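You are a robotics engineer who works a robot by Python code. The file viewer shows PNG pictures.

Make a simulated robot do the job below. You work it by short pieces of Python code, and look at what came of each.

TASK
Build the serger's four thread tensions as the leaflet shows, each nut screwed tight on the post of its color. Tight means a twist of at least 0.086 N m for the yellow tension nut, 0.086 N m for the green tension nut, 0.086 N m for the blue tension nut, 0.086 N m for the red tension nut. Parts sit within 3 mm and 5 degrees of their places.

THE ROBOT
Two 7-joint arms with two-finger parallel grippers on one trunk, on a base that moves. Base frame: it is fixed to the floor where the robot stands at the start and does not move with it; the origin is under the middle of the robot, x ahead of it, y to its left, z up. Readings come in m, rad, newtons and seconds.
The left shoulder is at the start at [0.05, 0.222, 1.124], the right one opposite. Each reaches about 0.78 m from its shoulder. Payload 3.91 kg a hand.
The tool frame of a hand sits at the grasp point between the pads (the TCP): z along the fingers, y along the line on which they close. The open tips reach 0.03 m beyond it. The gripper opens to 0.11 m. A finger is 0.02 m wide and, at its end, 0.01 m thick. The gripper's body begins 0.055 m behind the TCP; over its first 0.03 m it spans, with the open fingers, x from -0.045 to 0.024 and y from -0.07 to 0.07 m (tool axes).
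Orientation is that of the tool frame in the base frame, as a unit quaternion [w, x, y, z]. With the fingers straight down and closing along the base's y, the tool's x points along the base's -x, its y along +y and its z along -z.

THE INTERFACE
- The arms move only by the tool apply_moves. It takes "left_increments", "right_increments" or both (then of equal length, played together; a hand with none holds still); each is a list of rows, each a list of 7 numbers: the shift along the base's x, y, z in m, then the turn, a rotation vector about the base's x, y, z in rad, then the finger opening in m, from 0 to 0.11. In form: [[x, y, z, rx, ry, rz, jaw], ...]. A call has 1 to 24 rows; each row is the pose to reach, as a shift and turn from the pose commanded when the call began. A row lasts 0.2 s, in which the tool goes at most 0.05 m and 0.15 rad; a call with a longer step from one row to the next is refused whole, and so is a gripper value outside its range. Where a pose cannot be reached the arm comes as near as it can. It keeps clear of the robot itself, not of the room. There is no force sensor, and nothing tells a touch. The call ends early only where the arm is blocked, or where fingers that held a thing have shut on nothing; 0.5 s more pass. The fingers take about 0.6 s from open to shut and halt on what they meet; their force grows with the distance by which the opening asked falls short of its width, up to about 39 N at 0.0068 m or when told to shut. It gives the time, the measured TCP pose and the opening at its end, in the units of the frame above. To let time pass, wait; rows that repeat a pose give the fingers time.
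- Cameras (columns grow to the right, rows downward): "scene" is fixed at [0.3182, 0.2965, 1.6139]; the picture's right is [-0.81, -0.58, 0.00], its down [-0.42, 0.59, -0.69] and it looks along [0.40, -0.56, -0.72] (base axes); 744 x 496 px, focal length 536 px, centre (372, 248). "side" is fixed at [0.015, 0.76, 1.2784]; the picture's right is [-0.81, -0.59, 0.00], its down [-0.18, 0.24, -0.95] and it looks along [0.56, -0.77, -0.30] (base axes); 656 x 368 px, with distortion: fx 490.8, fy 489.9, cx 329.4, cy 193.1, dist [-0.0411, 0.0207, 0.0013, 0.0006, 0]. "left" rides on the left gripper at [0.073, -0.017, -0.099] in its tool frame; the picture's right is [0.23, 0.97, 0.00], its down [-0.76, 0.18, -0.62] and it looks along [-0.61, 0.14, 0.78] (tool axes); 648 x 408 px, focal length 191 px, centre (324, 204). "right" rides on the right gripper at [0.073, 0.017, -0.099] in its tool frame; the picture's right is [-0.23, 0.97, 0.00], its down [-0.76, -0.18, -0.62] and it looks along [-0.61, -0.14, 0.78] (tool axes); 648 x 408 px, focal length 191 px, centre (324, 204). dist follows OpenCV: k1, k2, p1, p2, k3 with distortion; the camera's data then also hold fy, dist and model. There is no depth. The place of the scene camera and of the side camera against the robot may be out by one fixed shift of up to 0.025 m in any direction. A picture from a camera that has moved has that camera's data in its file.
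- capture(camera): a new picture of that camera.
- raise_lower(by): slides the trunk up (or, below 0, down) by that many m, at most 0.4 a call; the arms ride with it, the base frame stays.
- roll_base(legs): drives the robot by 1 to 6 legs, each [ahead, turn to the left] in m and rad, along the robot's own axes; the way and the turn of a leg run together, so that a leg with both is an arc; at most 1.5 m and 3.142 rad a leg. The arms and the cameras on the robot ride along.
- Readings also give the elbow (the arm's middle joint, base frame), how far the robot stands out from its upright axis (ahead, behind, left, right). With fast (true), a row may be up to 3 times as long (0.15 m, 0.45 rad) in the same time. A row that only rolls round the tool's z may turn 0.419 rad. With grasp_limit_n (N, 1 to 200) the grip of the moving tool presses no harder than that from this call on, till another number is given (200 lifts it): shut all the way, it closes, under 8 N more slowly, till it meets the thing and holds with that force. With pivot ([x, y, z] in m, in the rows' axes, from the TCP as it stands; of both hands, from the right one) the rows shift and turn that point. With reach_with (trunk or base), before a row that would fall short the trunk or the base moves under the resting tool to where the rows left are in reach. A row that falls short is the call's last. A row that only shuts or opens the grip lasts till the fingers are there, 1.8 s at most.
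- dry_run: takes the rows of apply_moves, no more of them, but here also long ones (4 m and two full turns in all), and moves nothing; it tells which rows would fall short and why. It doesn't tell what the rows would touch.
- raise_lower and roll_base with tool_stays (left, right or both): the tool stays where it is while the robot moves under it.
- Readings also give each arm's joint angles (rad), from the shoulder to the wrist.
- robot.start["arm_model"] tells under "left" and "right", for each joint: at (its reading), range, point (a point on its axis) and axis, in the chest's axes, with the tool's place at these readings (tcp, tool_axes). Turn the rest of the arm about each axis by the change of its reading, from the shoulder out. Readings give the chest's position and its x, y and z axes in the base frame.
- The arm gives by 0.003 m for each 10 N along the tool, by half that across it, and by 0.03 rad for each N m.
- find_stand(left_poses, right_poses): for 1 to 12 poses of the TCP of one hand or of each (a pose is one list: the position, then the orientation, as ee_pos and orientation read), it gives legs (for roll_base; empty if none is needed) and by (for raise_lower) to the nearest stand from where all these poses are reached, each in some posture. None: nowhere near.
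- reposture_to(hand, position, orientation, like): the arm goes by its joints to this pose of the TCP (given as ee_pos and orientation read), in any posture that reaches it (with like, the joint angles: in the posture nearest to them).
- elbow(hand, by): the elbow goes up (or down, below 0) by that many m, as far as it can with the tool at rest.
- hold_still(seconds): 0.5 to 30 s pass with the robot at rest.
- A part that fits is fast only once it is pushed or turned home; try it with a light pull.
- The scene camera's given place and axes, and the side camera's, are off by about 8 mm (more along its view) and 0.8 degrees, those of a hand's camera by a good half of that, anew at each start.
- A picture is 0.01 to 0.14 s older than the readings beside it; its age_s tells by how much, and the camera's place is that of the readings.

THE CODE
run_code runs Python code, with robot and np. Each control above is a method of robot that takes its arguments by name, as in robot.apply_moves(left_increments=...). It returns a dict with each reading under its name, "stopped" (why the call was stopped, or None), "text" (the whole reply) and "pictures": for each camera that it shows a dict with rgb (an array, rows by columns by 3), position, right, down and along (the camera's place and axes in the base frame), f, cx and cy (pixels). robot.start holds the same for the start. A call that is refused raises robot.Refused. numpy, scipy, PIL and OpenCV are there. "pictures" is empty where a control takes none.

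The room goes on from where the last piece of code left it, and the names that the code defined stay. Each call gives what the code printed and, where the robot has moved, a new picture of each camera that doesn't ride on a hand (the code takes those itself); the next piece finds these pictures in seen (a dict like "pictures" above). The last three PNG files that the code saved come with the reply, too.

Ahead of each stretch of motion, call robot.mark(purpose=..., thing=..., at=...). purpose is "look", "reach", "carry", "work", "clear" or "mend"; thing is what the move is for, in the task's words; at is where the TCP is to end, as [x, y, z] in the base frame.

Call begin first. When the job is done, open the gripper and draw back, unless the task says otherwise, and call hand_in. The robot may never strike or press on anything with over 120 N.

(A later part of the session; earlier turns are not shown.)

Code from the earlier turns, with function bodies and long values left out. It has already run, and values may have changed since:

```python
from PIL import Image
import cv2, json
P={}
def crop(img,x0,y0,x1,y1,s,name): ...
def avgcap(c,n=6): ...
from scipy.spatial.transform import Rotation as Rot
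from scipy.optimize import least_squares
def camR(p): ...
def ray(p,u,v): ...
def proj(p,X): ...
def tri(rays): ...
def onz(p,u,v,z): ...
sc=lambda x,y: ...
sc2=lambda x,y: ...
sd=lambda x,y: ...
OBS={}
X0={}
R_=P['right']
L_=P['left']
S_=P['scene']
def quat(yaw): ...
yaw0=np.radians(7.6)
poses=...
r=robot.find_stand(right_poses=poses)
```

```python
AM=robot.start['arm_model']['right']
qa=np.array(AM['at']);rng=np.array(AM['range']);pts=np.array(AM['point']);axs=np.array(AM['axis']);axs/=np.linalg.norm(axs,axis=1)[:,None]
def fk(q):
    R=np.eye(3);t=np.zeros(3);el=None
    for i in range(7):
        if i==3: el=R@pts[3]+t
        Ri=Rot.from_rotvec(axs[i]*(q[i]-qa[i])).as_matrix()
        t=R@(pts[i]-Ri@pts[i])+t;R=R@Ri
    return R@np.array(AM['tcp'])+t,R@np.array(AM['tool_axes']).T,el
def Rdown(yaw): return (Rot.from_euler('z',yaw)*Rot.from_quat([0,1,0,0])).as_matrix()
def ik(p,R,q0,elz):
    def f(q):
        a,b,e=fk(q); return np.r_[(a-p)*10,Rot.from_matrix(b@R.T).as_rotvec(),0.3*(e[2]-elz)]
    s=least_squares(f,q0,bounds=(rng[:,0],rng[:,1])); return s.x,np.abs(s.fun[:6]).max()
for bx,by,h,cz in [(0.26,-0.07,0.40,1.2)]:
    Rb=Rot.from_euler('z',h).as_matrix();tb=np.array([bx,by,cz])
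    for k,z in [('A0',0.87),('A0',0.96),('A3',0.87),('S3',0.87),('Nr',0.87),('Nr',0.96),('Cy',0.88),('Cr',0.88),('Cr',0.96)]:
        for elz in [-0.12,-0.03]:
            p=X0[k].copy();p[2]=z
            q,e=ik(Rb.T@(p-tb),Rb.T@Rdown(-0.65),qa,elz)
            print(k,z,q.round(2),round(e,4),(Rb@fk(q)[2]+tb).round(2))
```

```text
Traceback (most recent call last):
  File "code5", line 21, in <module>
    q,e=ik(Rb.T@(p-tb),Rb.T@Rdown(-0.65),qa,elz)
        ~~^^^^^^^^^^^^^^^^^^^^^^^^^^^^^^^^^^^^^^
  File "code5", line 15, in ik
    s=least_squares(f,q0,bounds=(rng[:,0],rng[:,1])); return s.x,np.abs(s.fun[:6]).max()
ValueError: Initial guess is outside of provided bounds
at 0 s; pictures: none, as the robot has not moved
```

```python
q00=np.clip(qa,rng[:,0]+.05,rng[:,1]-.05)
for bx,by,h,cz in [(0.26,-0.07,0.40,1.2),(0.26,-0.07,0.40,1.125)]:
    Rb=Rot.from_euler('z',h).as_matrix();tb=np.array([bx,by,cz])
    print(bx,by,h,cz)
    for k,z in [('A0',0.87),('A0',0.96),('A3',0.87),('S3',0.87),('Nr',0.87),('Nr',0.96),('Cy',0.88),('Cr',0.88),('Cr',0.96)]:
        for elz in [-0.12,-0.03]:
            p=X0[k].copy();p[2]=z
            q,e=ik(Rb.T@(p-tb),Rb.T@Rdown(-0.65),q00,elz)
            print(k,z,q.round(2),round(e,4),(Rb@fk(q)[2]+tb).round(2))
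```

```text
0.26 -0.07 0.4 1.2
A0 0.87 [ 1.14  0.19 -1.32  1.14 -2.02  1.53 -1.19] 0.0 [ 0.66 -0.18  1.08]
A0 0.87 [ 1.5   0.16 -1.96  1.14 -1.46  1.17 -1.12] 0.0 [ 0.68 -0.17  1.17]
A0 0.96 [ 1.12  0.15 -0.99  1.25 -2.18  1.86 -1.21] 0.0 [ 0.65 -0.17  1.08]
A0 0.96 [ 1.47  0.25 -1.58  1.25 -1.65  1.51 -1.09] 0.0 [ 0.68 -0.19  1.17]
A3 0.87 [ 1.15  0.28 -1.59  1.81 -2.    1.53 -0.55] 0.0 [ 0.66 -0.21  1.08]
A3 0.87 [ 1.5   0.21 -1.97  1.81 -1.75  1.19 -0.45] 0.0 [ 0.68 -0.18  1.17]
S3 0.87 [ 0.98  0.82 -1.47  2.2  -2.09  1.54 -0.72] 0.0 [ 0.64 -0.37  1.08]
S3 0.87 [ 1.48  0.76 -2.02  2.2  -1.95  1.2  -0.56] 0.0 [ 0.68 -0.34  1.17]
Nr 0.87 [ 0.76  1.02 -1.27  2.3  -2.14  1.54 -0.87] 0.0 [ 0.6  -0.43  1.08]
Nr 0.87 [ 1.45  0.99 -2.03  2.3  -2.02  1.21 -0.68] 0.0 [ 0.65 -0.41  1.17]
Nr 0.96 [ 0.77  0.98 -0.92  2.42 -1.89  1.84 -0.84] 0.0 [ 0.61 -0.42  1.08]
Nr 0.96 [ 1.38  1.09 -1.59  2.42 -1.77  1.52 -0.75] 0.0 [ 0.63 -0.43  1.17]
Cy 0.88 [-0.16  1.16  0.02  1.9  -2.    1.57 -1.8 ] 0.0 [ 0.5  -0.51  1.08]
Cy 0.88 [ 0.3   1.49 -0.69  1.9  -1.78  1.23 -1.69] 0.0 [ 0.53 -0.52  1.17]
Cr 0.88 [ 2.33  1.8  -2.57  1.4  -1.69  1.3  -2.39] 0.0027 [ 0.48 -0.54  1.15]
Cr 0.88 [ 2.08  1.73 -2.42  1.4  -1.59  1.22 -2.39] 0.0 [ 0.49 -0.54  1.17]
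Cr 0.96 [ 2.83  2.03 -2.44  1.49 -2.06  1.85 -2.48] 0.0 [ 0.48 -0.51  1.08]
Cr 0.96 [ 2.02  1.8  -2.06  1.49 -1.66  1.51 -2.37] 0.0 [ 0.47 -0.54  1.17]
0.26 -0.07 0.4 1.125
A0 0.87 [ 1.12  0.16 -1.05  1.24 -2.15  1.8  -1.2 ] 0.0 [ 0.65 -0.18  1.01]
A0 0.87 [ 1.47  0.24 -1.64  1.24 -1.63  1.45 -1.09] 0.0 [ 0.68 -0.19  1.09]
A0 0.96 [ 1.23  0.12 -0.91  1.27 -2.13  2.01 -1.19] 0.0006 [ 0.66 -0.16  1.04]
A0 0.96 [ 1.45  0.23 -1.29  1.26 -1.76  1.78 -1.09] 0.0 [ 0.68 -0.19  1.1 ]
A3 0.87 [ 1.13  0.26 -1.35  1.9  -1.95  1.79 -0.55] 0.0 [ 0.66 -0.21  1.01]
A3 0.87 [ 1.48  0.28 -1.69  1.9  -1.71  1.46 -0.46] 0.0 [ 0.68 -0.2   1.1 ]
S3 0.87 [ 0.96  0.8  -1.19  2.31 -1.93  1.79 -0.7 ] 0.0 [ 0.64 -0.37  1.01]
S3 0.87 [ 1.44  0.84 -1.7   2.31 -1.79  1.46 -0.61] 0.0 [ 0.67 -0.37  1.09]
Nr 0.87 [ 0.75  1.   -0.97  2.41 -1.94  1.79 -0.85] 0.0 [ 0.6  -0.43  1.01]
Nr 0.87 [ 1.39  1.08 -1.67  2.41 -1.82  1.47 -0.75] 0.0 [ 0.63 -0.43  1.09]
Nr 0.96 [ 0.96  0.93 -0.79  2.44 -1.6   2.01 -0.73] 0.0005 [ 0.63 -0.4   1.03]
Nr 0.96 [ 1.34  1.07 -1.21  2.44 -1.52  1.76 -0.73] 0.0 [ 0.64 -0.43  1.09]
Cy 0.88 [ 2.4   1.62 -2.57  1.99 -1.67  1.43 -1.7 ] 0.0024 [ 0.52 -0.53  1.11]
Cy 0.88 [ 2.4   1.62 -2.57  1.99 -1.67  1.43 -1.7 ] 0.0004 [ 0.52 -0.53  1.11]
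Cr 0.88 [ 2.82  2.03 -2.45  1.48 -2.05  1.83 -2.47] 0.0 [ 0.48 -0.52  1.01]
Cr 0.88 [ 2.02  1.79 -2.08  1.48 -1.66  1.49 -2.37] 0.0 [ 0.47 -0.54  1.1 ]
Cr 0.96 [ 2.86  1.92 -2.34  1.5  -1.98  2.01 -2.45] 0.0006 [ 0.49 -0.52  1.04]
Cr 0.96 [ 2.13  1.79 -1.9   1.5  -1.7   1.77 -2.38] 0.0 [ 0.47 -0.54  1.1 ]
at 0 s; pictures: none, as the robot has not moved
```

```python
robot.mark(purpose="reach",thing="tension discs on the parts board",at=[0.67,-0.162,1.117])
r=robot.roll_base(legs=[[0.30,0.0]]);print(r['text'])
last=r
VIEWS=[]
def snap(tag,n=3,cam='right'):
    ims=[]
    for i in range(n):
        rr=robot.capture(camera=cam);p=rr['pictures'][cam];ims.append(p['rgb'].astype(np.float32))
    p=dict(p);p['rgb']=np.clip(np.mean(ims,0)+.5,0,255).astype(np.uint8);p['tag']=tag
    p['read']={k:v for k,v in rr.items() if k not in('pictures','text')}
    p['last']={k:v for k,v in last.items() if k not in('pictures','text')}
    if cam=='right': VIEWS.append(p)
    return p
v=snap('stand');vl=snap('standL',cam='left')
print(v['read'],v['position'])
crop(v['rgb'],0,0,648,408,2,'a.png');crop(vl['rgb'],0,0,648,408,2,'b.png')
```

```text
clock: 6.4
left_ee_pos: [0.67, 0.0978, 1.1598]
left_orientation: [0.001, -0.001, 1.0, 0.0]
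left_width: 0.1098
left_joint angles: [1.997, 0.496, -1.363, 1.644, -1.14, 1.93, -1.871]
left_elbow: [0.5716, 0.345, 1.2369]
right_ee_pos: [0.647, -0.1628, 1.1171]
right_orientation: [0.001, 0.0, 1.0, 0.0]
right_width: 0.1101
right_joint angles: [1.77, 0.724, -1.173, 1.904, -1.227, 2.011, -1.854]
right_elbow: [0.5565, -0.4027, 1.1767]
trunk travel left (down, up): [-0.366, 0.116]
robot x, y, heading: [0.2765, 0.0016, 0.003]
stands out: [0.437, 0.293, 0.412, 0.474]
chest position: [0.2768, -0.0002, 1.1248]
chest axes: [[1.0, 0.001, 0.0], [-0.001, 1.0, 0.0], [0.0, 0.0, 1.0]]
stopped in leg 1: the robot was blocked (the scanner: something stands in the base's way); the commanded pose is now the measured one
{'stopped': None, 'taken': ''} [ 0.5721 -0.1454  1.215 ]
at 6 s; pictures: scene, side, a.png, b.png
```

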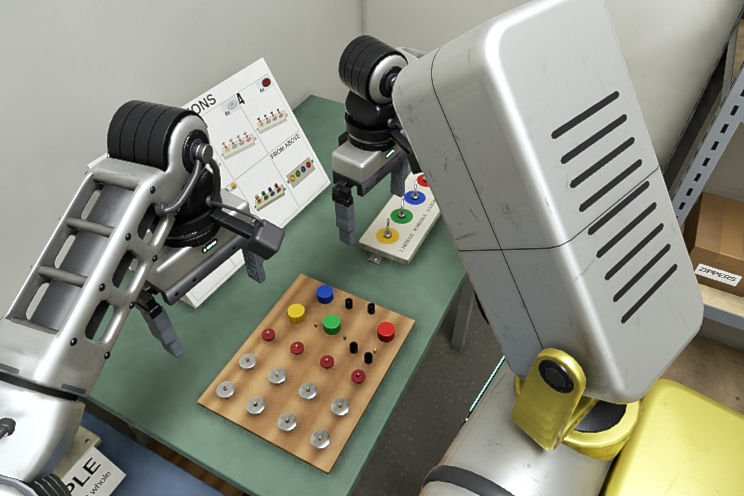

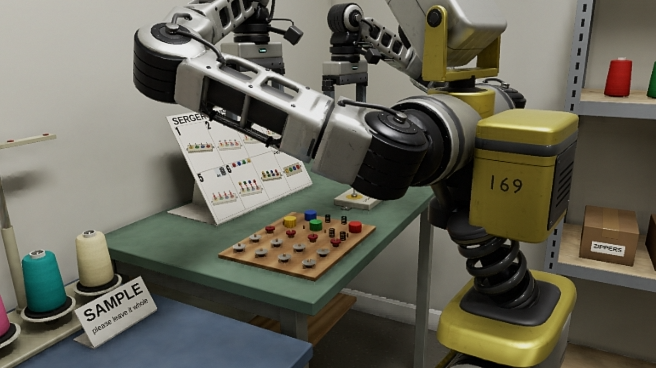

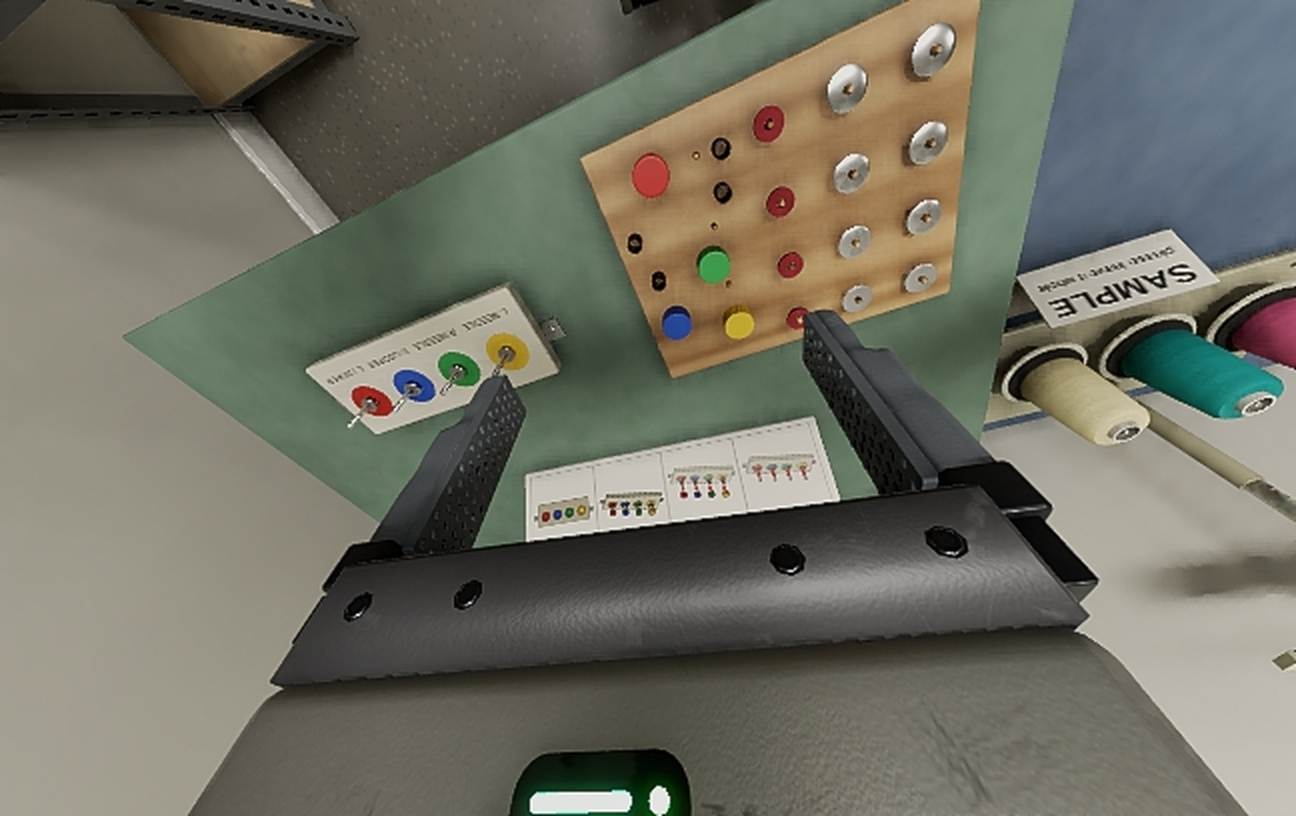

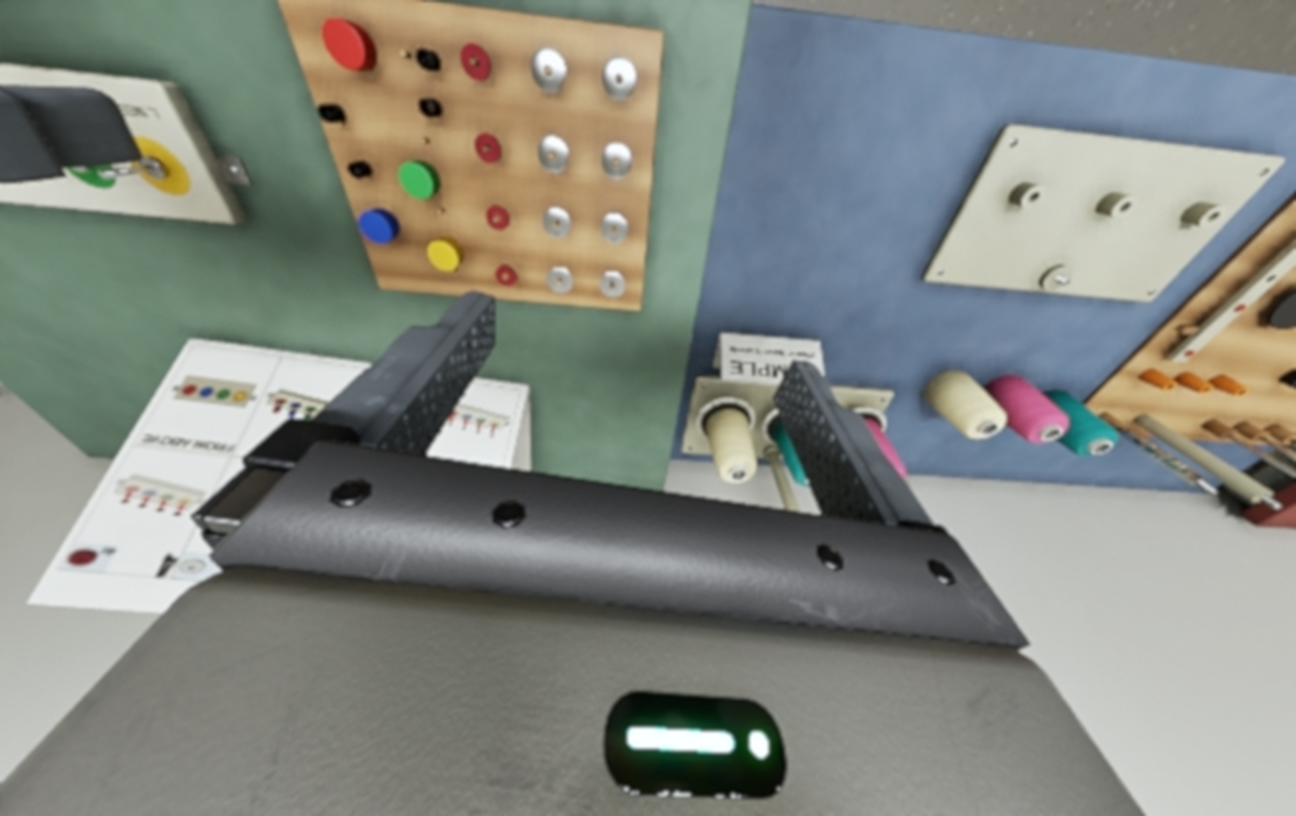

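```python
crop(v['rgb'],280,0,500,200,6,'a.png');crop(v['rgb'],140,130,300,230,8,'b.png');crop(vl['rgb'],130,0,340,165,6,'c.png')
```

```text
at 6 s; pictures: a.png, b.png, c.png
```

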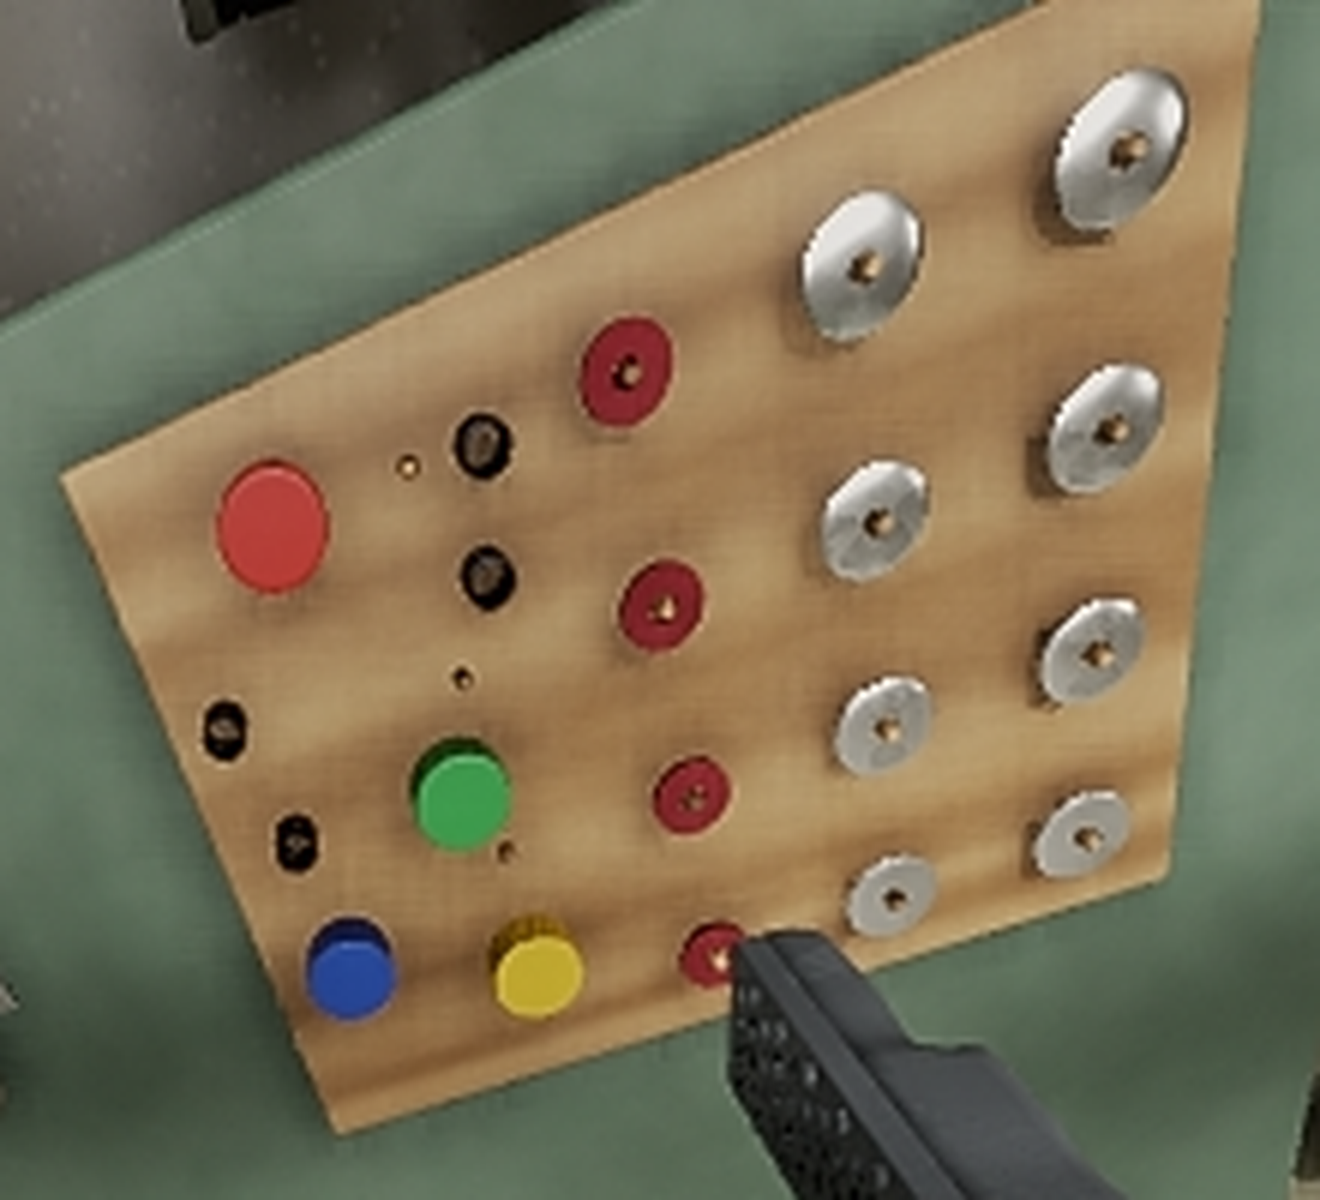

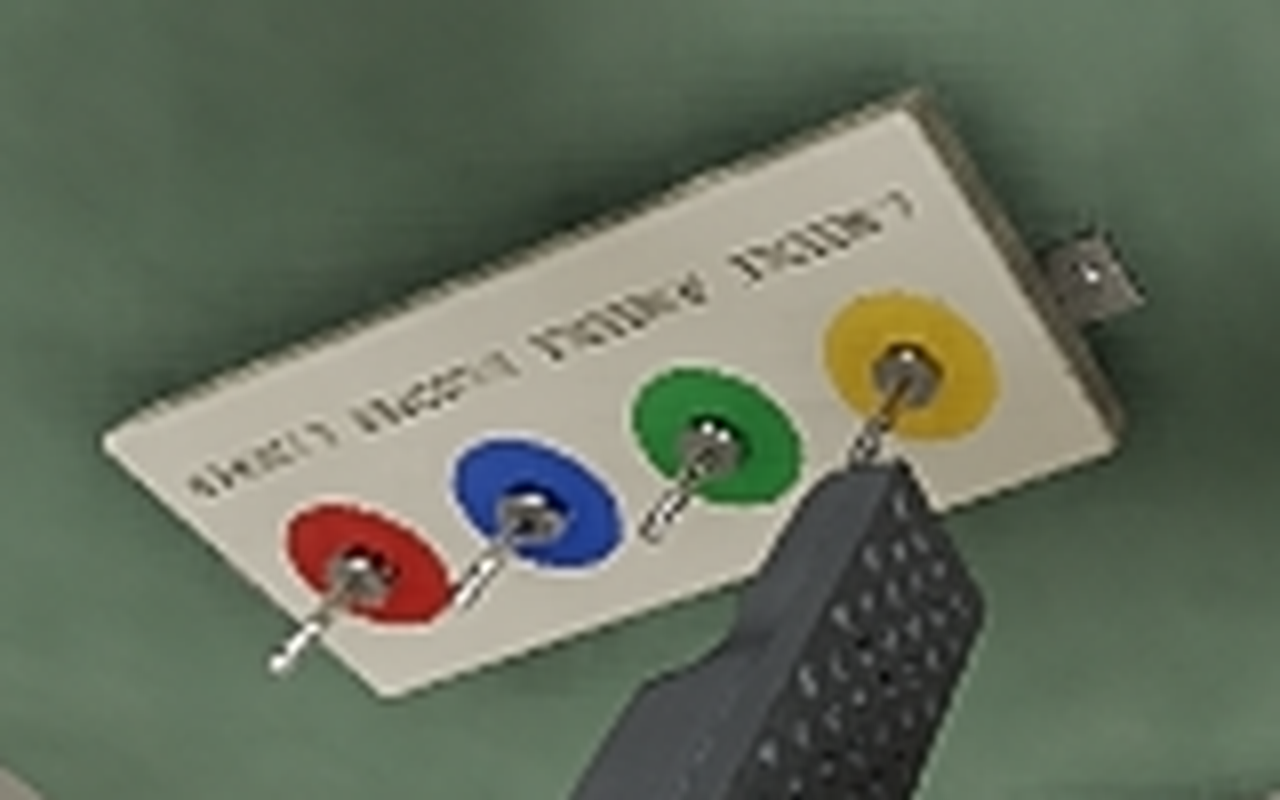

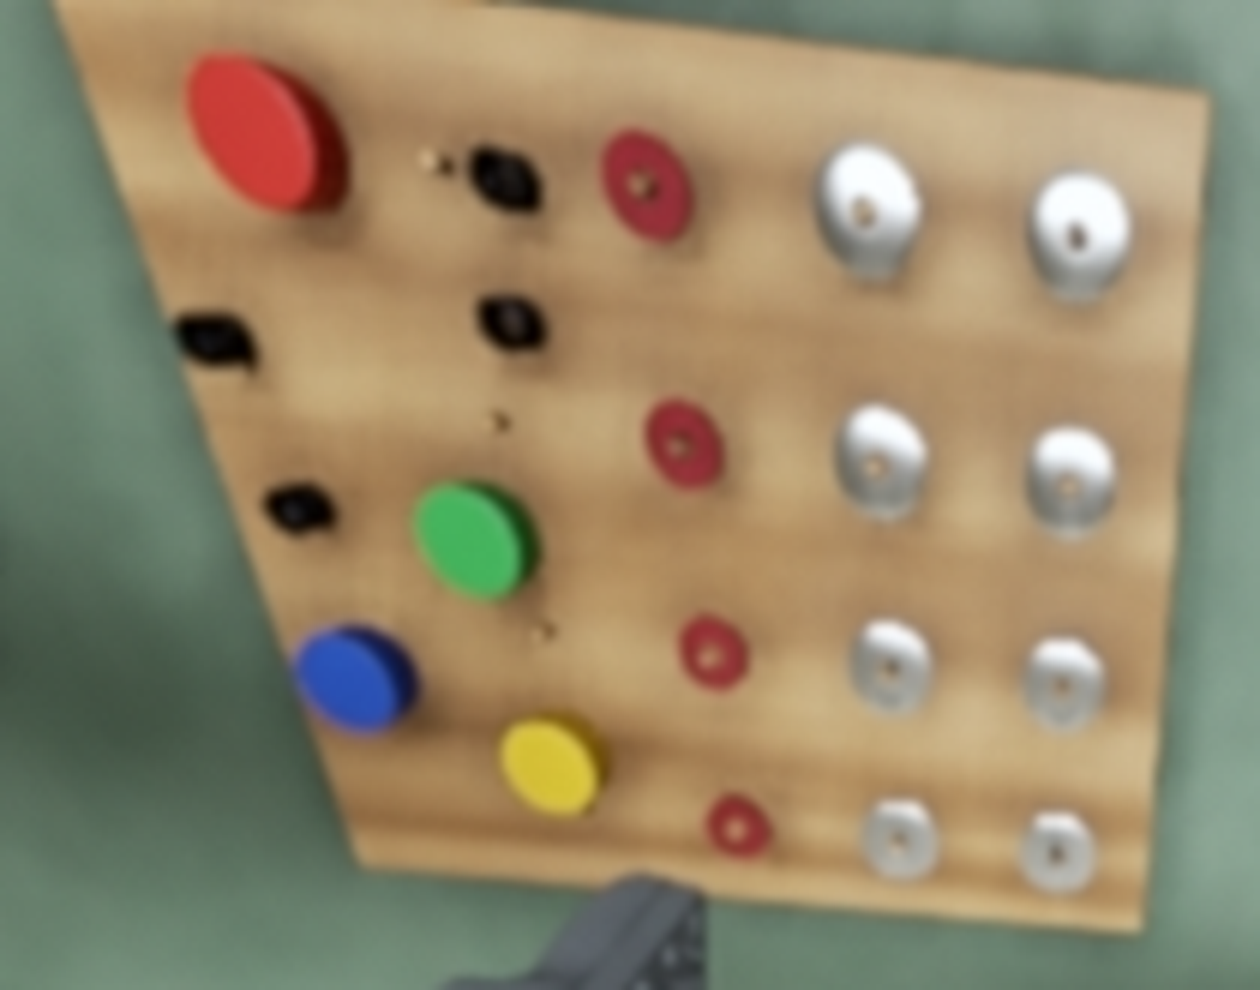

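```python
ra=lambda x,y:(280+x/6,y/6); rb=lambda x,y:(140+x/8,130+y/8); la=lambda x,y:(130+x/6,y/6)
r0=lambda x,y:(225+x/6,160+y/6); l0=lambda x,y:(10+x/5,140+y/5)
M={'scene':{k:a for k,(a,b) in OBS.items()},'side':{k:b for k,(a,b) in OBS.items()}}
M['R1']={k:ra(*p) for k,p in dict(A3=(1132,150),A2=(1117,431),A1=(1102,655),A0=(1092,840),B3=(869,268),B2=(882,523),B1=(890,731),B0=(899,901),W3=(630,372),W2=(666,609),W1=(696,799),W0=(722,960),
 Nr=(273,528),Ng=(462,802),Nb=(350,976),Ny=(539,977),S3=(483,446),S2=(489,578),S1=(225,730),S0=(297,843),c0=(1167,876),c2=(338,1137),c3=(61,477)).items()}
M['R1'].update({k:rb(*p) for k,p in dict(Cy=(911,368),Cg=(717,438),Cb=(538,505),Cr=(370,566),p1=(905,108),p0=(1115,447),p2=(101,442),Tr=(279,662),Tg=(650,533),Tb=(460,600)).items()})
M['L1']={k:la(*p) for k,p in dict(A3=(1077,237),A2=(1068,485),A1=(1063,686),A0=(1057,854),B3=(863,213),B2=(876,467),B1=(889,668),B0=(897,841),W3=(640,185),W2=(678,446),W1=(708,655),W0=(735,829),
 Nr=(252,134),Ng=(469,542),Nb=(349,684),Ny=(549,768),S3=(505,180),S2=(512,323),S1=(215,339),S0=(299,508),c0=(1142,934),c1=(1212,92),c2=(359,865)).items()}
M['R0']={k:r0(*p) for k,p in dict(W3=(988,245),W2=(1009,345),W1=(1027,431),W0=(1044,508),B1=(1158,399),B0=(1168,478),Nr=(752,315),Ng=(869,436),Nb=(785,519),Ny=(917,520),c3=(613,268),c2=(763,583),Cy=(416,548),Cg=(305,577),Cb=(200,603),p1=(432,451),p0=(522,577)).items()}
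M['L0']={k:l0(*p) for k,p in dict(A3=(1399,199),A2=(1401,292),A1=(1403,372),B3=(1283,191),B2=(1294,285),B1=(1303,364),Ny=(1105,410),c0=(1461,467),c1=(1470,134),c3=(845,88),c2=(1015,440),Cy=(626,297),Cg=(498,289),Cb=(370,280),Cr=(238,271),p1=(649,203),p2=(58,160),Tr=(136,326)).items()}
CAM={'scene':P['scene'],'side':P['side'],'R0':P['right'],'L0':P['left'],'R1':v,'L1':vl}
names=sorted({k for m in M.values() for k in m}); X0['c3']=np.array([0.58,-0.2,0.838])
def adj(p,d):
    q=dict(p);R=camR(p);q['position']=np.array(p['position'])+R@d[:3];R2=R@Rot.from_rotvec(d[3:6]).as_matrix()
    q['right'],q['down'],q['along']=R2.T;return q
def unpack(x):
    X={k:x[3*i:3*i+3] for i,k in enumerate(names)};o=3*len(names)
    d={c:x[o+6*i:o+6*i+6] for i,c in enumerate(['scene','side','R','L'])};sh=x[o+24:o+27];b0=x[o+27:o+30]
    C={}
    for c,p in CAM.items():
        q=adj(p,d[c if c in d else c[0]])
        if c in d:q['position']=q['position']+sh
        if c[1]=='0':q['position']=q['position']+b0
        C[c]=q
    return X,d,sh,b0,C
def res(x):
    X,d,sh,b0,C=unpack(x);r=[]
    for c,m in M.items():
        r.append((proj(C[c],[X[k] for k in m])-np.array(list(m.values()))).ravel()/0.35)
    for c in d: r.append(d[c]/(np.r_[[.005]*3,[.009]*3] if len(c)>1 else np.r_[[.003]*3,[.005]*3]))
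    r.append(sh/0.012);r.append(b0/0.002)
    for grp in [[a+str(i) for a in 'AB' for i in range(4)],['Cy','Cg','Cb','Cr','p0','p1','p2'],['c0','c1','c2','c3'],['Nr','Ng','Nb','Ny'],['Ty','Tg','Tb','Tr']]:
        z=np.array([X[k][2] for k in grp]);r.append((z-z.mean())/0.0003)
    return np.concatenate(r)
s=least_squares(res,np.r_[np.concatenate([X0[k] for k in names]),np.zeros(30)],loss='soft_l1',x_scale=0.001)
X1,d1,sh1,b01,C1=unpack(s.x);print(np.sqrt(np.mean(s.fun**2)),d1,sh1,b01)
for k in names:print(k,X1[k])
```

```text
0.9649074129959853 {'scene': array([ 0.0004,  0.0004,  0.0004,  0.0024, -0.0036,  0.0029]), 'side': array([-0.0004,  0.    ,  0.0015, -0.0022, -0.0032,  0.0129]), 'R': array([-0.0002, -0.0041,  0.0003, -0.0038, -0.007 , -0.003 ]), 'L': array([-0.0001,  0.0041, -0.0008,  0.0008,  0.005 ,  0.0035])} [ 0.0049 -0.0074 -0.0072] [-0.0009 -0.0011 -0.0004]
A0 [0.7601 0.0815 0.8445]
A1 [0.7024 0.0729 0.8445]
A2 [0.6449 0.0648 0.8445]
A3 [0.5871 0.0566 0.8443]
B0 [0.7681 0.0237 0.8444]
B1 [0.7105 0.0155 0.8443]
B2 [0.6531 0.0071 0.8444]
B3 [ 0.5955 -0.0013  0.8444]
Cb [ 0.7651 -0.482   0.8383]
Cg [ 0.756  -0.4167  0.8383]
Cr [ 0.7741 -0.5476  0.8383]
Cy [ 0.7469 -0.3511  0.8383]
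Nb [ 0.7533 -0.1587  0.8489]
Ng [ 0.7014 -0.1141  0.8489]
Nr [ 0.616  -0.1556  0.8489]
Ny [ 0.7673 -0.0961  0.849 ]
S0 [ 0.7063 -0.1685  0.8383]
S1 [ 0.6666 -0.1828  0.8383]
S2 [ 0.6429 -0.0986  0.8389]
S3 [ 0.6111 -0.0968  0.8386]
Tb [ 0.7638 -0.4794  0.8873]
Tg [ 0.7552 -0.4151  0.8872]
Tr [ 0.7721 -0.5445  0.8873]
Ty [ 0.7463 -0.3499  0.8873]
W0 [ 0.7765 -0.034   0.8457]
W1 [ 0.7189 -0.0424  0.8448]
W2 [ 0.6614 -0.0507  0.8452]
W3 [ 0.6035 -0.0589  0.8452]
c0 [0.7876 0.119  0.829 ]
c1 [0.5493 0.0854 0.8291]
c2 [ 0.8297 -0.1781  0.829 ]
c3 [ 0.5927 -0.2118  0.8292]
p0 [ 0.7847 -0.304   0.8382]
p1 [ 0.6771 -0.3184  0.8382]
p2 [ 0.7159 -0.5935  0.8382]
at 6 s; pictures: none, as the robot has not moved
```

```python
def gam(img,g=0.55): return (255*(img/255.)**g).astype(np.uint8)
vv=snap('stand2',8);VIEWS.pop()
crop(gam(vv['rgb']),175,175,285,290,10,'a.png');crop(gam(vv['rgb']),390,145,500,260,10,'b.png')
PSI=-1.0
cmd={'p':np.array(last['right_ee_pos']),'yaw':0.002,'w':0.11}
for k,z in [('A3',0.95),('A0',0.865),('Cr',0.87),('Cr',0.93)]:
    p=X1[k].copy();p[2]=z
    print(k,robot.dry_run(right_increments=[list(p-cmd['p'])+[0,0,PSI,0.04]],left_increments=[[-0.05,0.33,-0.02,0,0,0.5,0.11]])['text'])
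```

```text
A3 every row is in reach
A0 every row is in reach
Cr every row is in reach
Cr every row is in reach
at 6 s; pictures: scene, side, a.png, b.png
```

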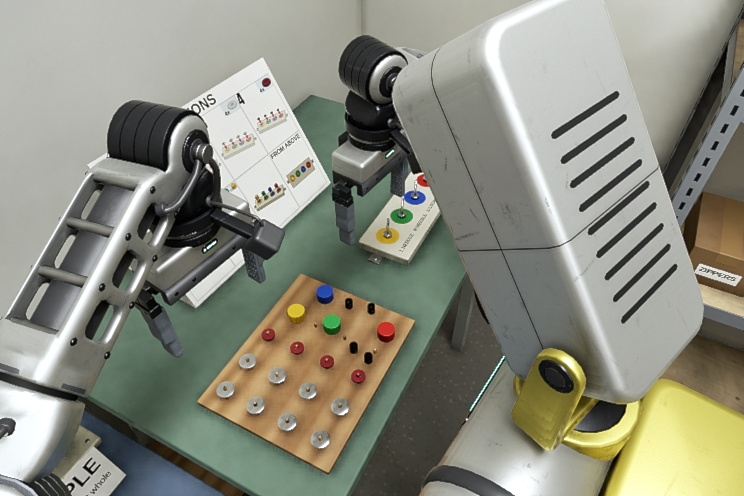

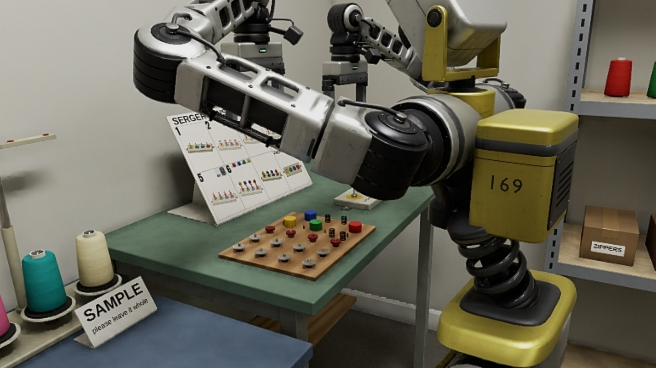

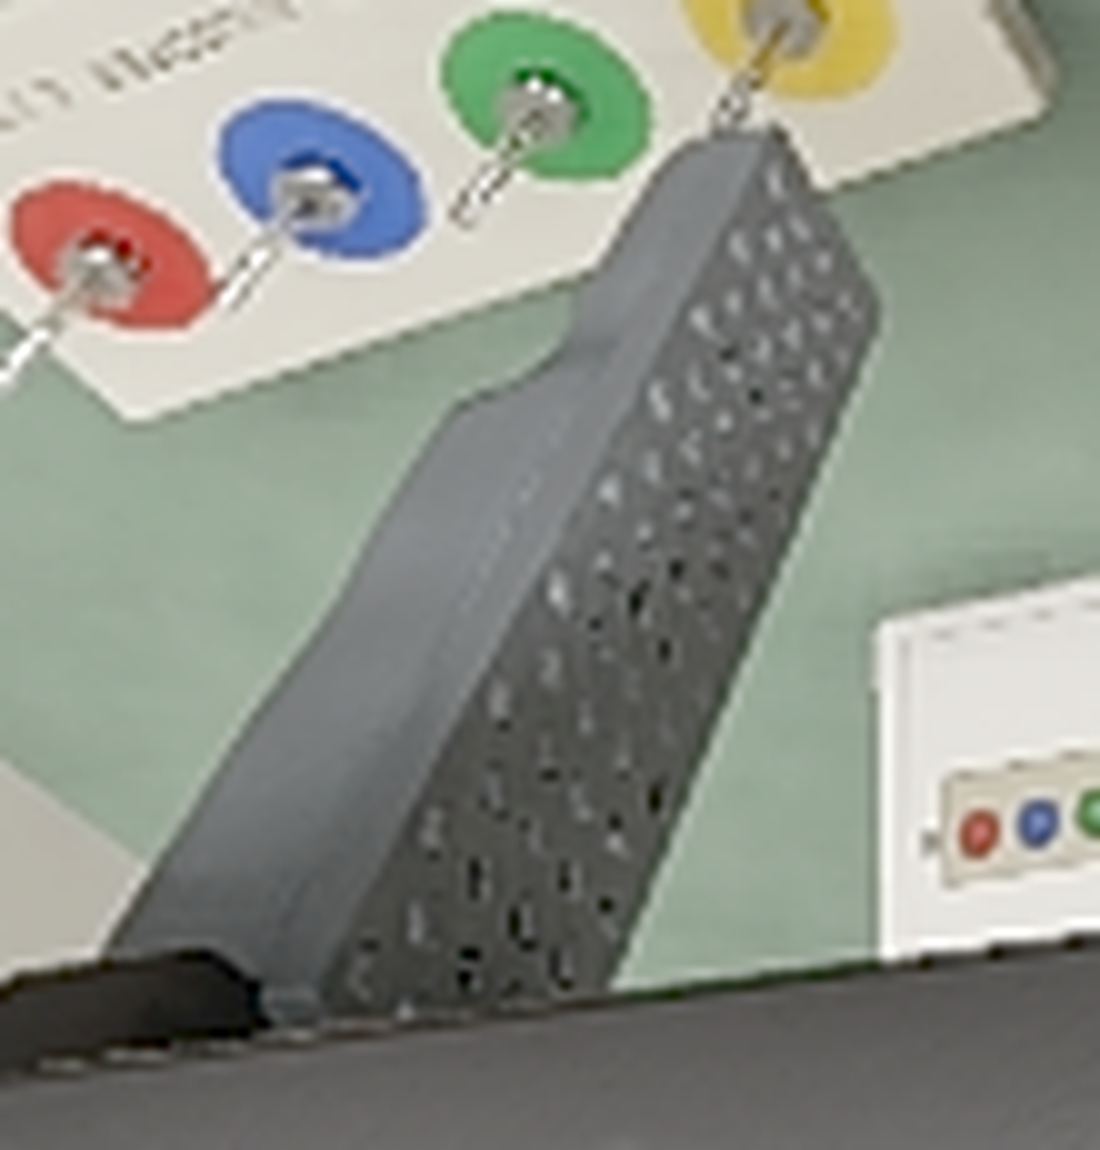

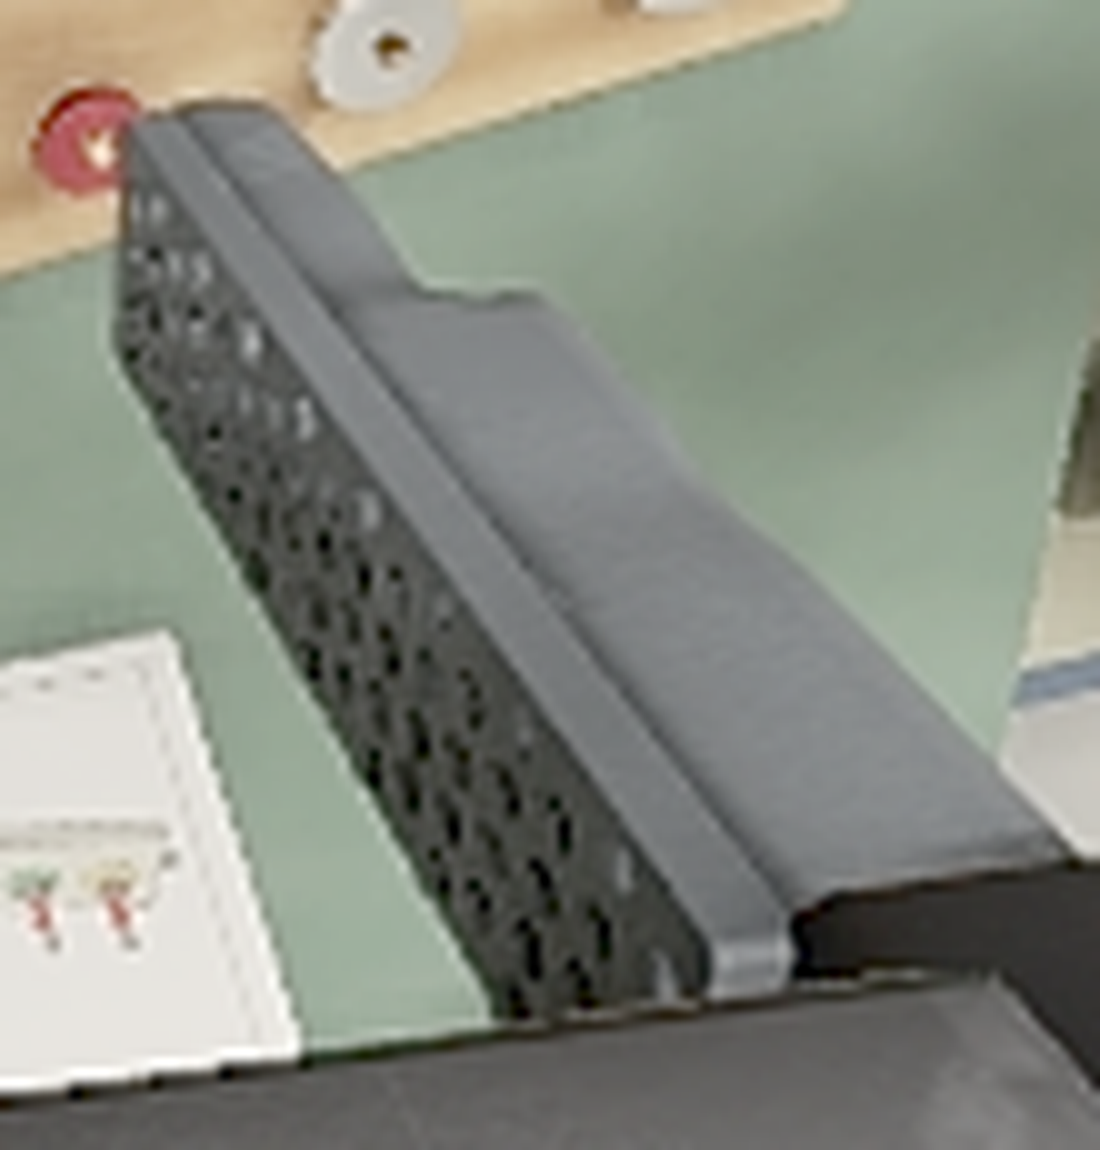

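```python
def Rq(q): return Rot.from_quat([q[1],q[2],q[3],q[0]]).as_matrix()
# nominal camera in the tool frame
for pp,rd in [(P['right'],robot.start),(v,last)]:
    Rt=Rq(rd['right_orientation']);print(Rt.T@(pp['position']-np.array(rd['right_ee_pos'])),'\n',Rt.T@camR(pp))
al=np.array([-0.6067,-0.1413,0.7823]);al/=np.linalg.norm(al);ri=np.array([al[1],-al[0],0]);ri/=np.linalg.norm(ri)
camT0=dict(position=np.array([0.073,0.017,-0.099]),right=ri,down=np.cross(al,ri),along=al,f=191.2,cx=324.,cy=204.)
print(camT0)
for d in [np.zeros(6),d1['R']]:
    ct=adj(camT0,d)
    for a,b in [((252.8,187.2),(402.3,156.8)),((263.6,205.8),(401.1,180.2))]:
        o,da=ray(ct,*a);o,db=ray(ct,*b)
        print(tri([(o+[0,0.055,0],da),(o-[0,0.055,0],db)]))
    for uv,y in [((207,274),-.055),((236.2,273.8),-.055),((461,239),.055),((439.5,247),.055)]:
        o,dd=ray(ct,*uv);print('  ',o+dd*(y-o[1])/dd[1])
```

```text
[ 0.0737  0.018  -0.0974] 
 [[-0.2274 -0.763  -0.6051]
 [ 0.9738 -0.1789 -0.1404]
 [-0.0012 -0.6212  0.7837]]
[ 0.0747  0.0174 -0.098 ] 
 [[-0.2259 -0.7633 -0.6052]
 [ 0.9741 -0.177  -0.1404]
 [ 0.0001 -0.6213  0.7836]]
{'position': array([ 0.073,  0.017, -0.099]), 'right': array([-0.2268,  0.9739,  0.    ]), 'down': array([-0.7619, -0.1774, -0.6229]), 'along': array([-0.6067, -0.1413,  0.7823]), 'f': 191.2, 'cx': 324.0, 'cy': 204.0}
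(array([0.0068, 0.0011, 0.0225]), [np.float64(0.00013381584552774162), np.float64(0.00013381584552775916)])
(array([-0.0127,  0.0009,  0.0234]), [np.float64(0.0001671743654153309), np.float64(0.00016717436541531958)])
   [ 0.006  -0.055  -0.0493]
   [-0.013  -0.055  -0.0378]
   [ 0.0071  0.055  -0.0505]
   [-0.0124  0.055  -0.0391]
(array([0.0096, 0.0003, 0.0248]), [np.float64(1.950291868956518e-05), np.float64(1.9502918689565438e-05)])
(array([-0.0098,  0.0001,  0.0257]), [np.float64(4.416707074090293e-06), np.float64(4.416707074081732e-06)])
   [ 0.009  -0.055  -0.0472]
   [-0.0098 -0.055  -0.036 ]
   [ 0.0099  0.055  -0.0476]
   [-0.0099  0.055  -0.0359]
at 6 s; pictures: none, as the robot has not moved
```

```python
camT=adj(camT0,d1['R']);TIP=0.0258
LOG=[]
def send(rows_abs,left=None,**kw):
    """rows_abs: list of (x,y,z,yaw,w) absolute commanded poses"""
    global last
    rows=[[*(np.array(r[:3])-cmd['p']),0,0,r[3]-cmd['yaw'],r[4]] for r in rows_abs]
    rows=[[float(a) for a in r] for r in rows]
    if left is not None: kw['left_increments']=left
    last=robot.apply_moves(right_increments=rows,**kw)
    e=rows_abs[-1];cmd.update(p=np.array(e[:3],float),yaw=float(e[3]),w=float(e[4]))
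    Rm=Rq(last['right_orientation']);er=Rot.from_matrix(Rm@Rdown(cmd['yaw']).T).as_rotvec()
    ep=np.array(last['right_ee_pos'])-cmd['p']
    LOG.append(dict(cmd=dict(cmd),ep=ep,er=er,q=last['right_joint angles'],w=last['right_width'],t=last['clock'],chest=last['chest position']))
    print('t',last['clock'],'cmd',cmd['p'],round(cmd['yaw'],3),'err mm',(ep*1e3).round(1),'rot',er.round(3),'w',last['right_width'],'q',last['right_joint angles'],'cz',last['chest position'][2])
    extra=[l for l in last['text'].split('\n') if not l.startswith(('clock','left_','right_','trunk','robot x','stands','chest'))]
    if extra: print(extra)
    if last['stopped']: raise RuntimeError(last['stopped'])
    return last
def ease(n):
    t=np.arange(1,n+1)/n;return t*t*(3-2*t)
def line(p,yaw=None,w=None,n=None,vmax=0.04):
    a=np.r_[cmd['p'],cmd['yaw'],cmd['w']];b=np.r_[p,cmd['yaw'] if yaw is None else yaw,cmd['w'] if w is None else w]
    if n is None: n=int(max(2,np.ceil(1.5*np.linalg.norm(b[:3]-a[:3])/vmax),np.ceil(1.5*abs(b[3]-a[3])/0.14)))
    return [a+(b-a)*s for s in ease(n)]
_snap=snap
def snap(tag,n=4,cam='right'):
    p=_snap(tag,n,cam);p['cmd']=dict(cmd);return p
VIEWS[0]['cmd']=dict(cmd)
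tgt=np.r_[X1['A3'][:2],0.935]
robot.mark(purpose="reach",thing="first tension disc",at=[0.587,0.057,0.861])
rows=line(tgt,PSI,0.040,n=14)
sl=np.r_[ease(11),1,1,1]
send(rows,left=[[-0.05*s,0.33*s,-0.02*s,0,0,0.5*s,0.11] for s in sl])
v=snap('A3 high');crop(v['rgb'],0,0,648,408,2,'a.png');print(last['text'])
```

```text
t 9.5 cmd [0.5871 0.0566 0.935 ] -1.0 err mm [-1.   0.1 -1.9] rot [ 0.002  0.004 -0.002] w 0.0407 q [1.728, 0.082, -1.709, 1.866, -1.45, 1.405, -0.375] cz 1.1252
["left joints allow a turn about the tool's z of: [0.698, -5.236]", "right joints allow a turn about the tool's z of: [3.84, -2.618]"]
clock: 9.5
left_ee_pos: [0.6192, 0.4278, 1.139]
left_orientation: [0.0, -0.248, 0.969, -0.001]
left_width: 0.1098
left_joint angles: [2.726, 1.326, -2.217, 1.723, -1.241, 2.011, -2.255]
left_elbow: [0.3736, 0.5074, 1.202]
right_ee_pos: [0.5861, 0.0567, 0.9331]
right_orientation: [-0.002, 0.48, 0.877, 0.0]
right_width: 0.0407
right_joint angles: [1.728, 0.082, -1.709, 1.866, -1.45, 1.405, -0.375]
right_elbow: [0.6222, -0.2264, 1.1675]
left joints allow a turn about the tool's z of: [0.698, -5.236]
right joints allow a turn about the tool's z of: [3.84, -2.618]
trunk travel left (down, up): [-0.366, 0.116]
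robot x, y, heading: [0.2765, 0.0016, 0.003]
stands out: [0.402, 0.293, 0.569, 0.293]
chest position: [0.2769, -0.0002, 1.1252]
chest axes: [[1.0, 0.001, 0.0], [-0.001, 1.0, 0.0], [0.0, 0.0, 1.0]]
at 10 s; pictures: scene, side, a.png
```

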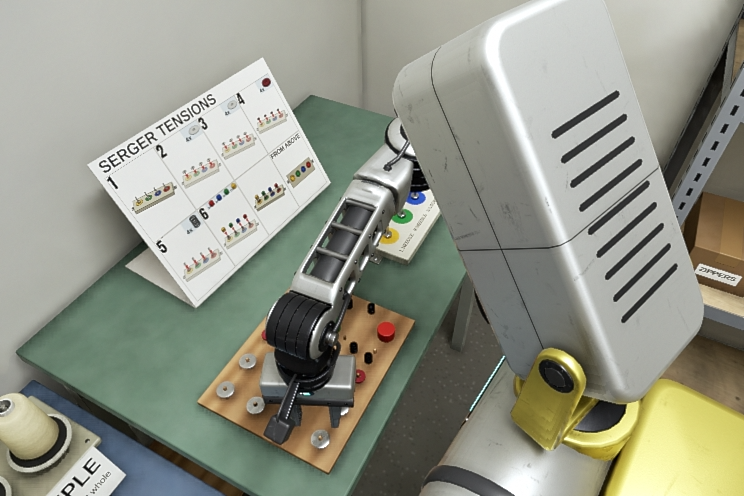

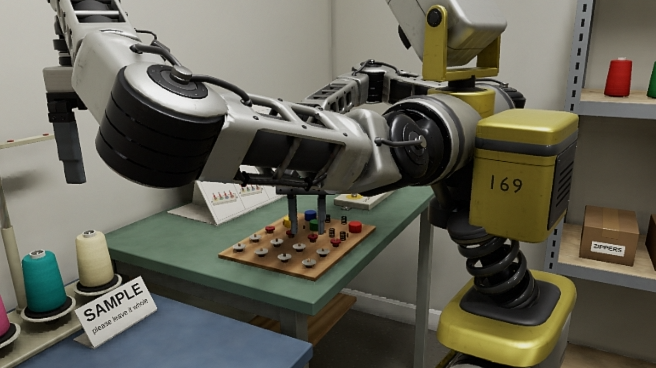

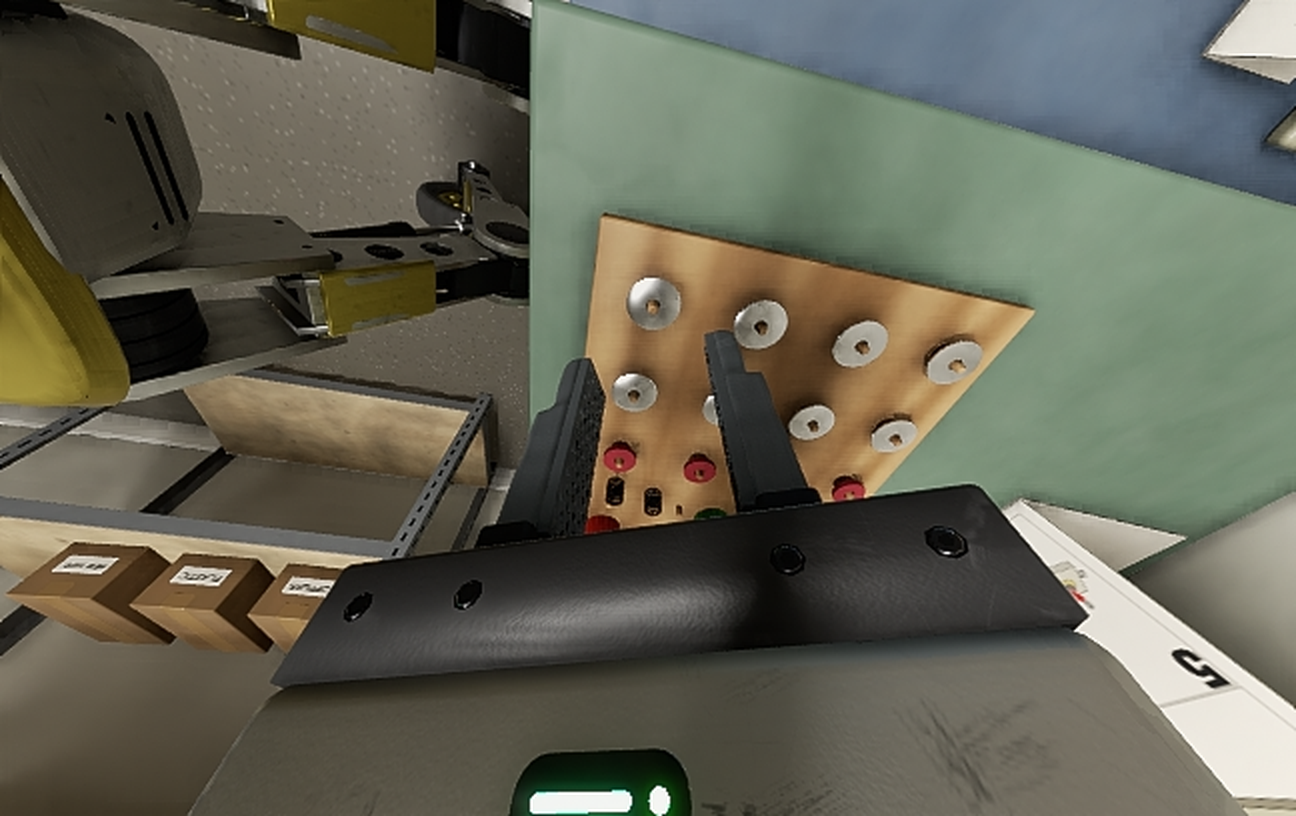

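```python
def camW(p,R,ct=None):
    ct=ct or camT;q=dict(ct);q['position']=np.array(p)+R@ct['position']
    for k in('right','down','along'):q[k]=R@ct[k]
    return q
def camV(v): return camW(v['last']['right_ee_pos'],Rq(v['last']['right_orientation']))
def circ(c,r,n=72,a0=0,a1=2*np.pi):
    t=np.linspace(a0,a1,n,endpoint=False);return np.array(c)+r*np.stack([np.cos(t),np.sin(t),0*t],1)
def overlay(img,box,s,name,curves=(),dots=(),g=None):
    x0,y0,x1,y1=box
    if g: img=gam(img,g)
    im=np.array(Image.fromarray(img[y0:y1,x0:x1]).resize(((x1-x0)*s,(y1-y0)*s),Image.BICUBIC)).copy()
    for uv,col in curves:
        pp=((np.atleast_2d(uv)-[x0,y0])*s-0.5)*16
        cv2.polylines(im,[pp.round().astype(np.int32)],False,col,1,cv2.LINE_AA,4)
    for uv,col in dots:
        for u in np.atleast_2d(uv):
            pp=(((u-[x0,y0])*s-0.5)*16).round().astype(int);cv2.circle(im,(int(pp[0]),int(pp[1])),28,col,-1,cv2.LINE_AA,4)
    if name: Image.fromarray(im).save(name)
    return im
c=camV(v)
dots=[(proj(c,circ(np.r_[X1[k][:2],0.840],0.015,24)),(0,255,255)) for k in X1 if k[0] in 'AB']+[(proj(c,X1[k]),(255,0,0)) for k in X1 if k[0] in 'ABWSc']
overlay(v['rgb'],(285,95,525,270),6,'a.png',dots=dots)
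overlay(v['rgb'],(300,130,400,215),14,'b.png')
overlay(v['rgb'],(410,150,510,235),14,'c.png')
```

```text
at 10 s; pictures: a.png, b.png, c.png
```

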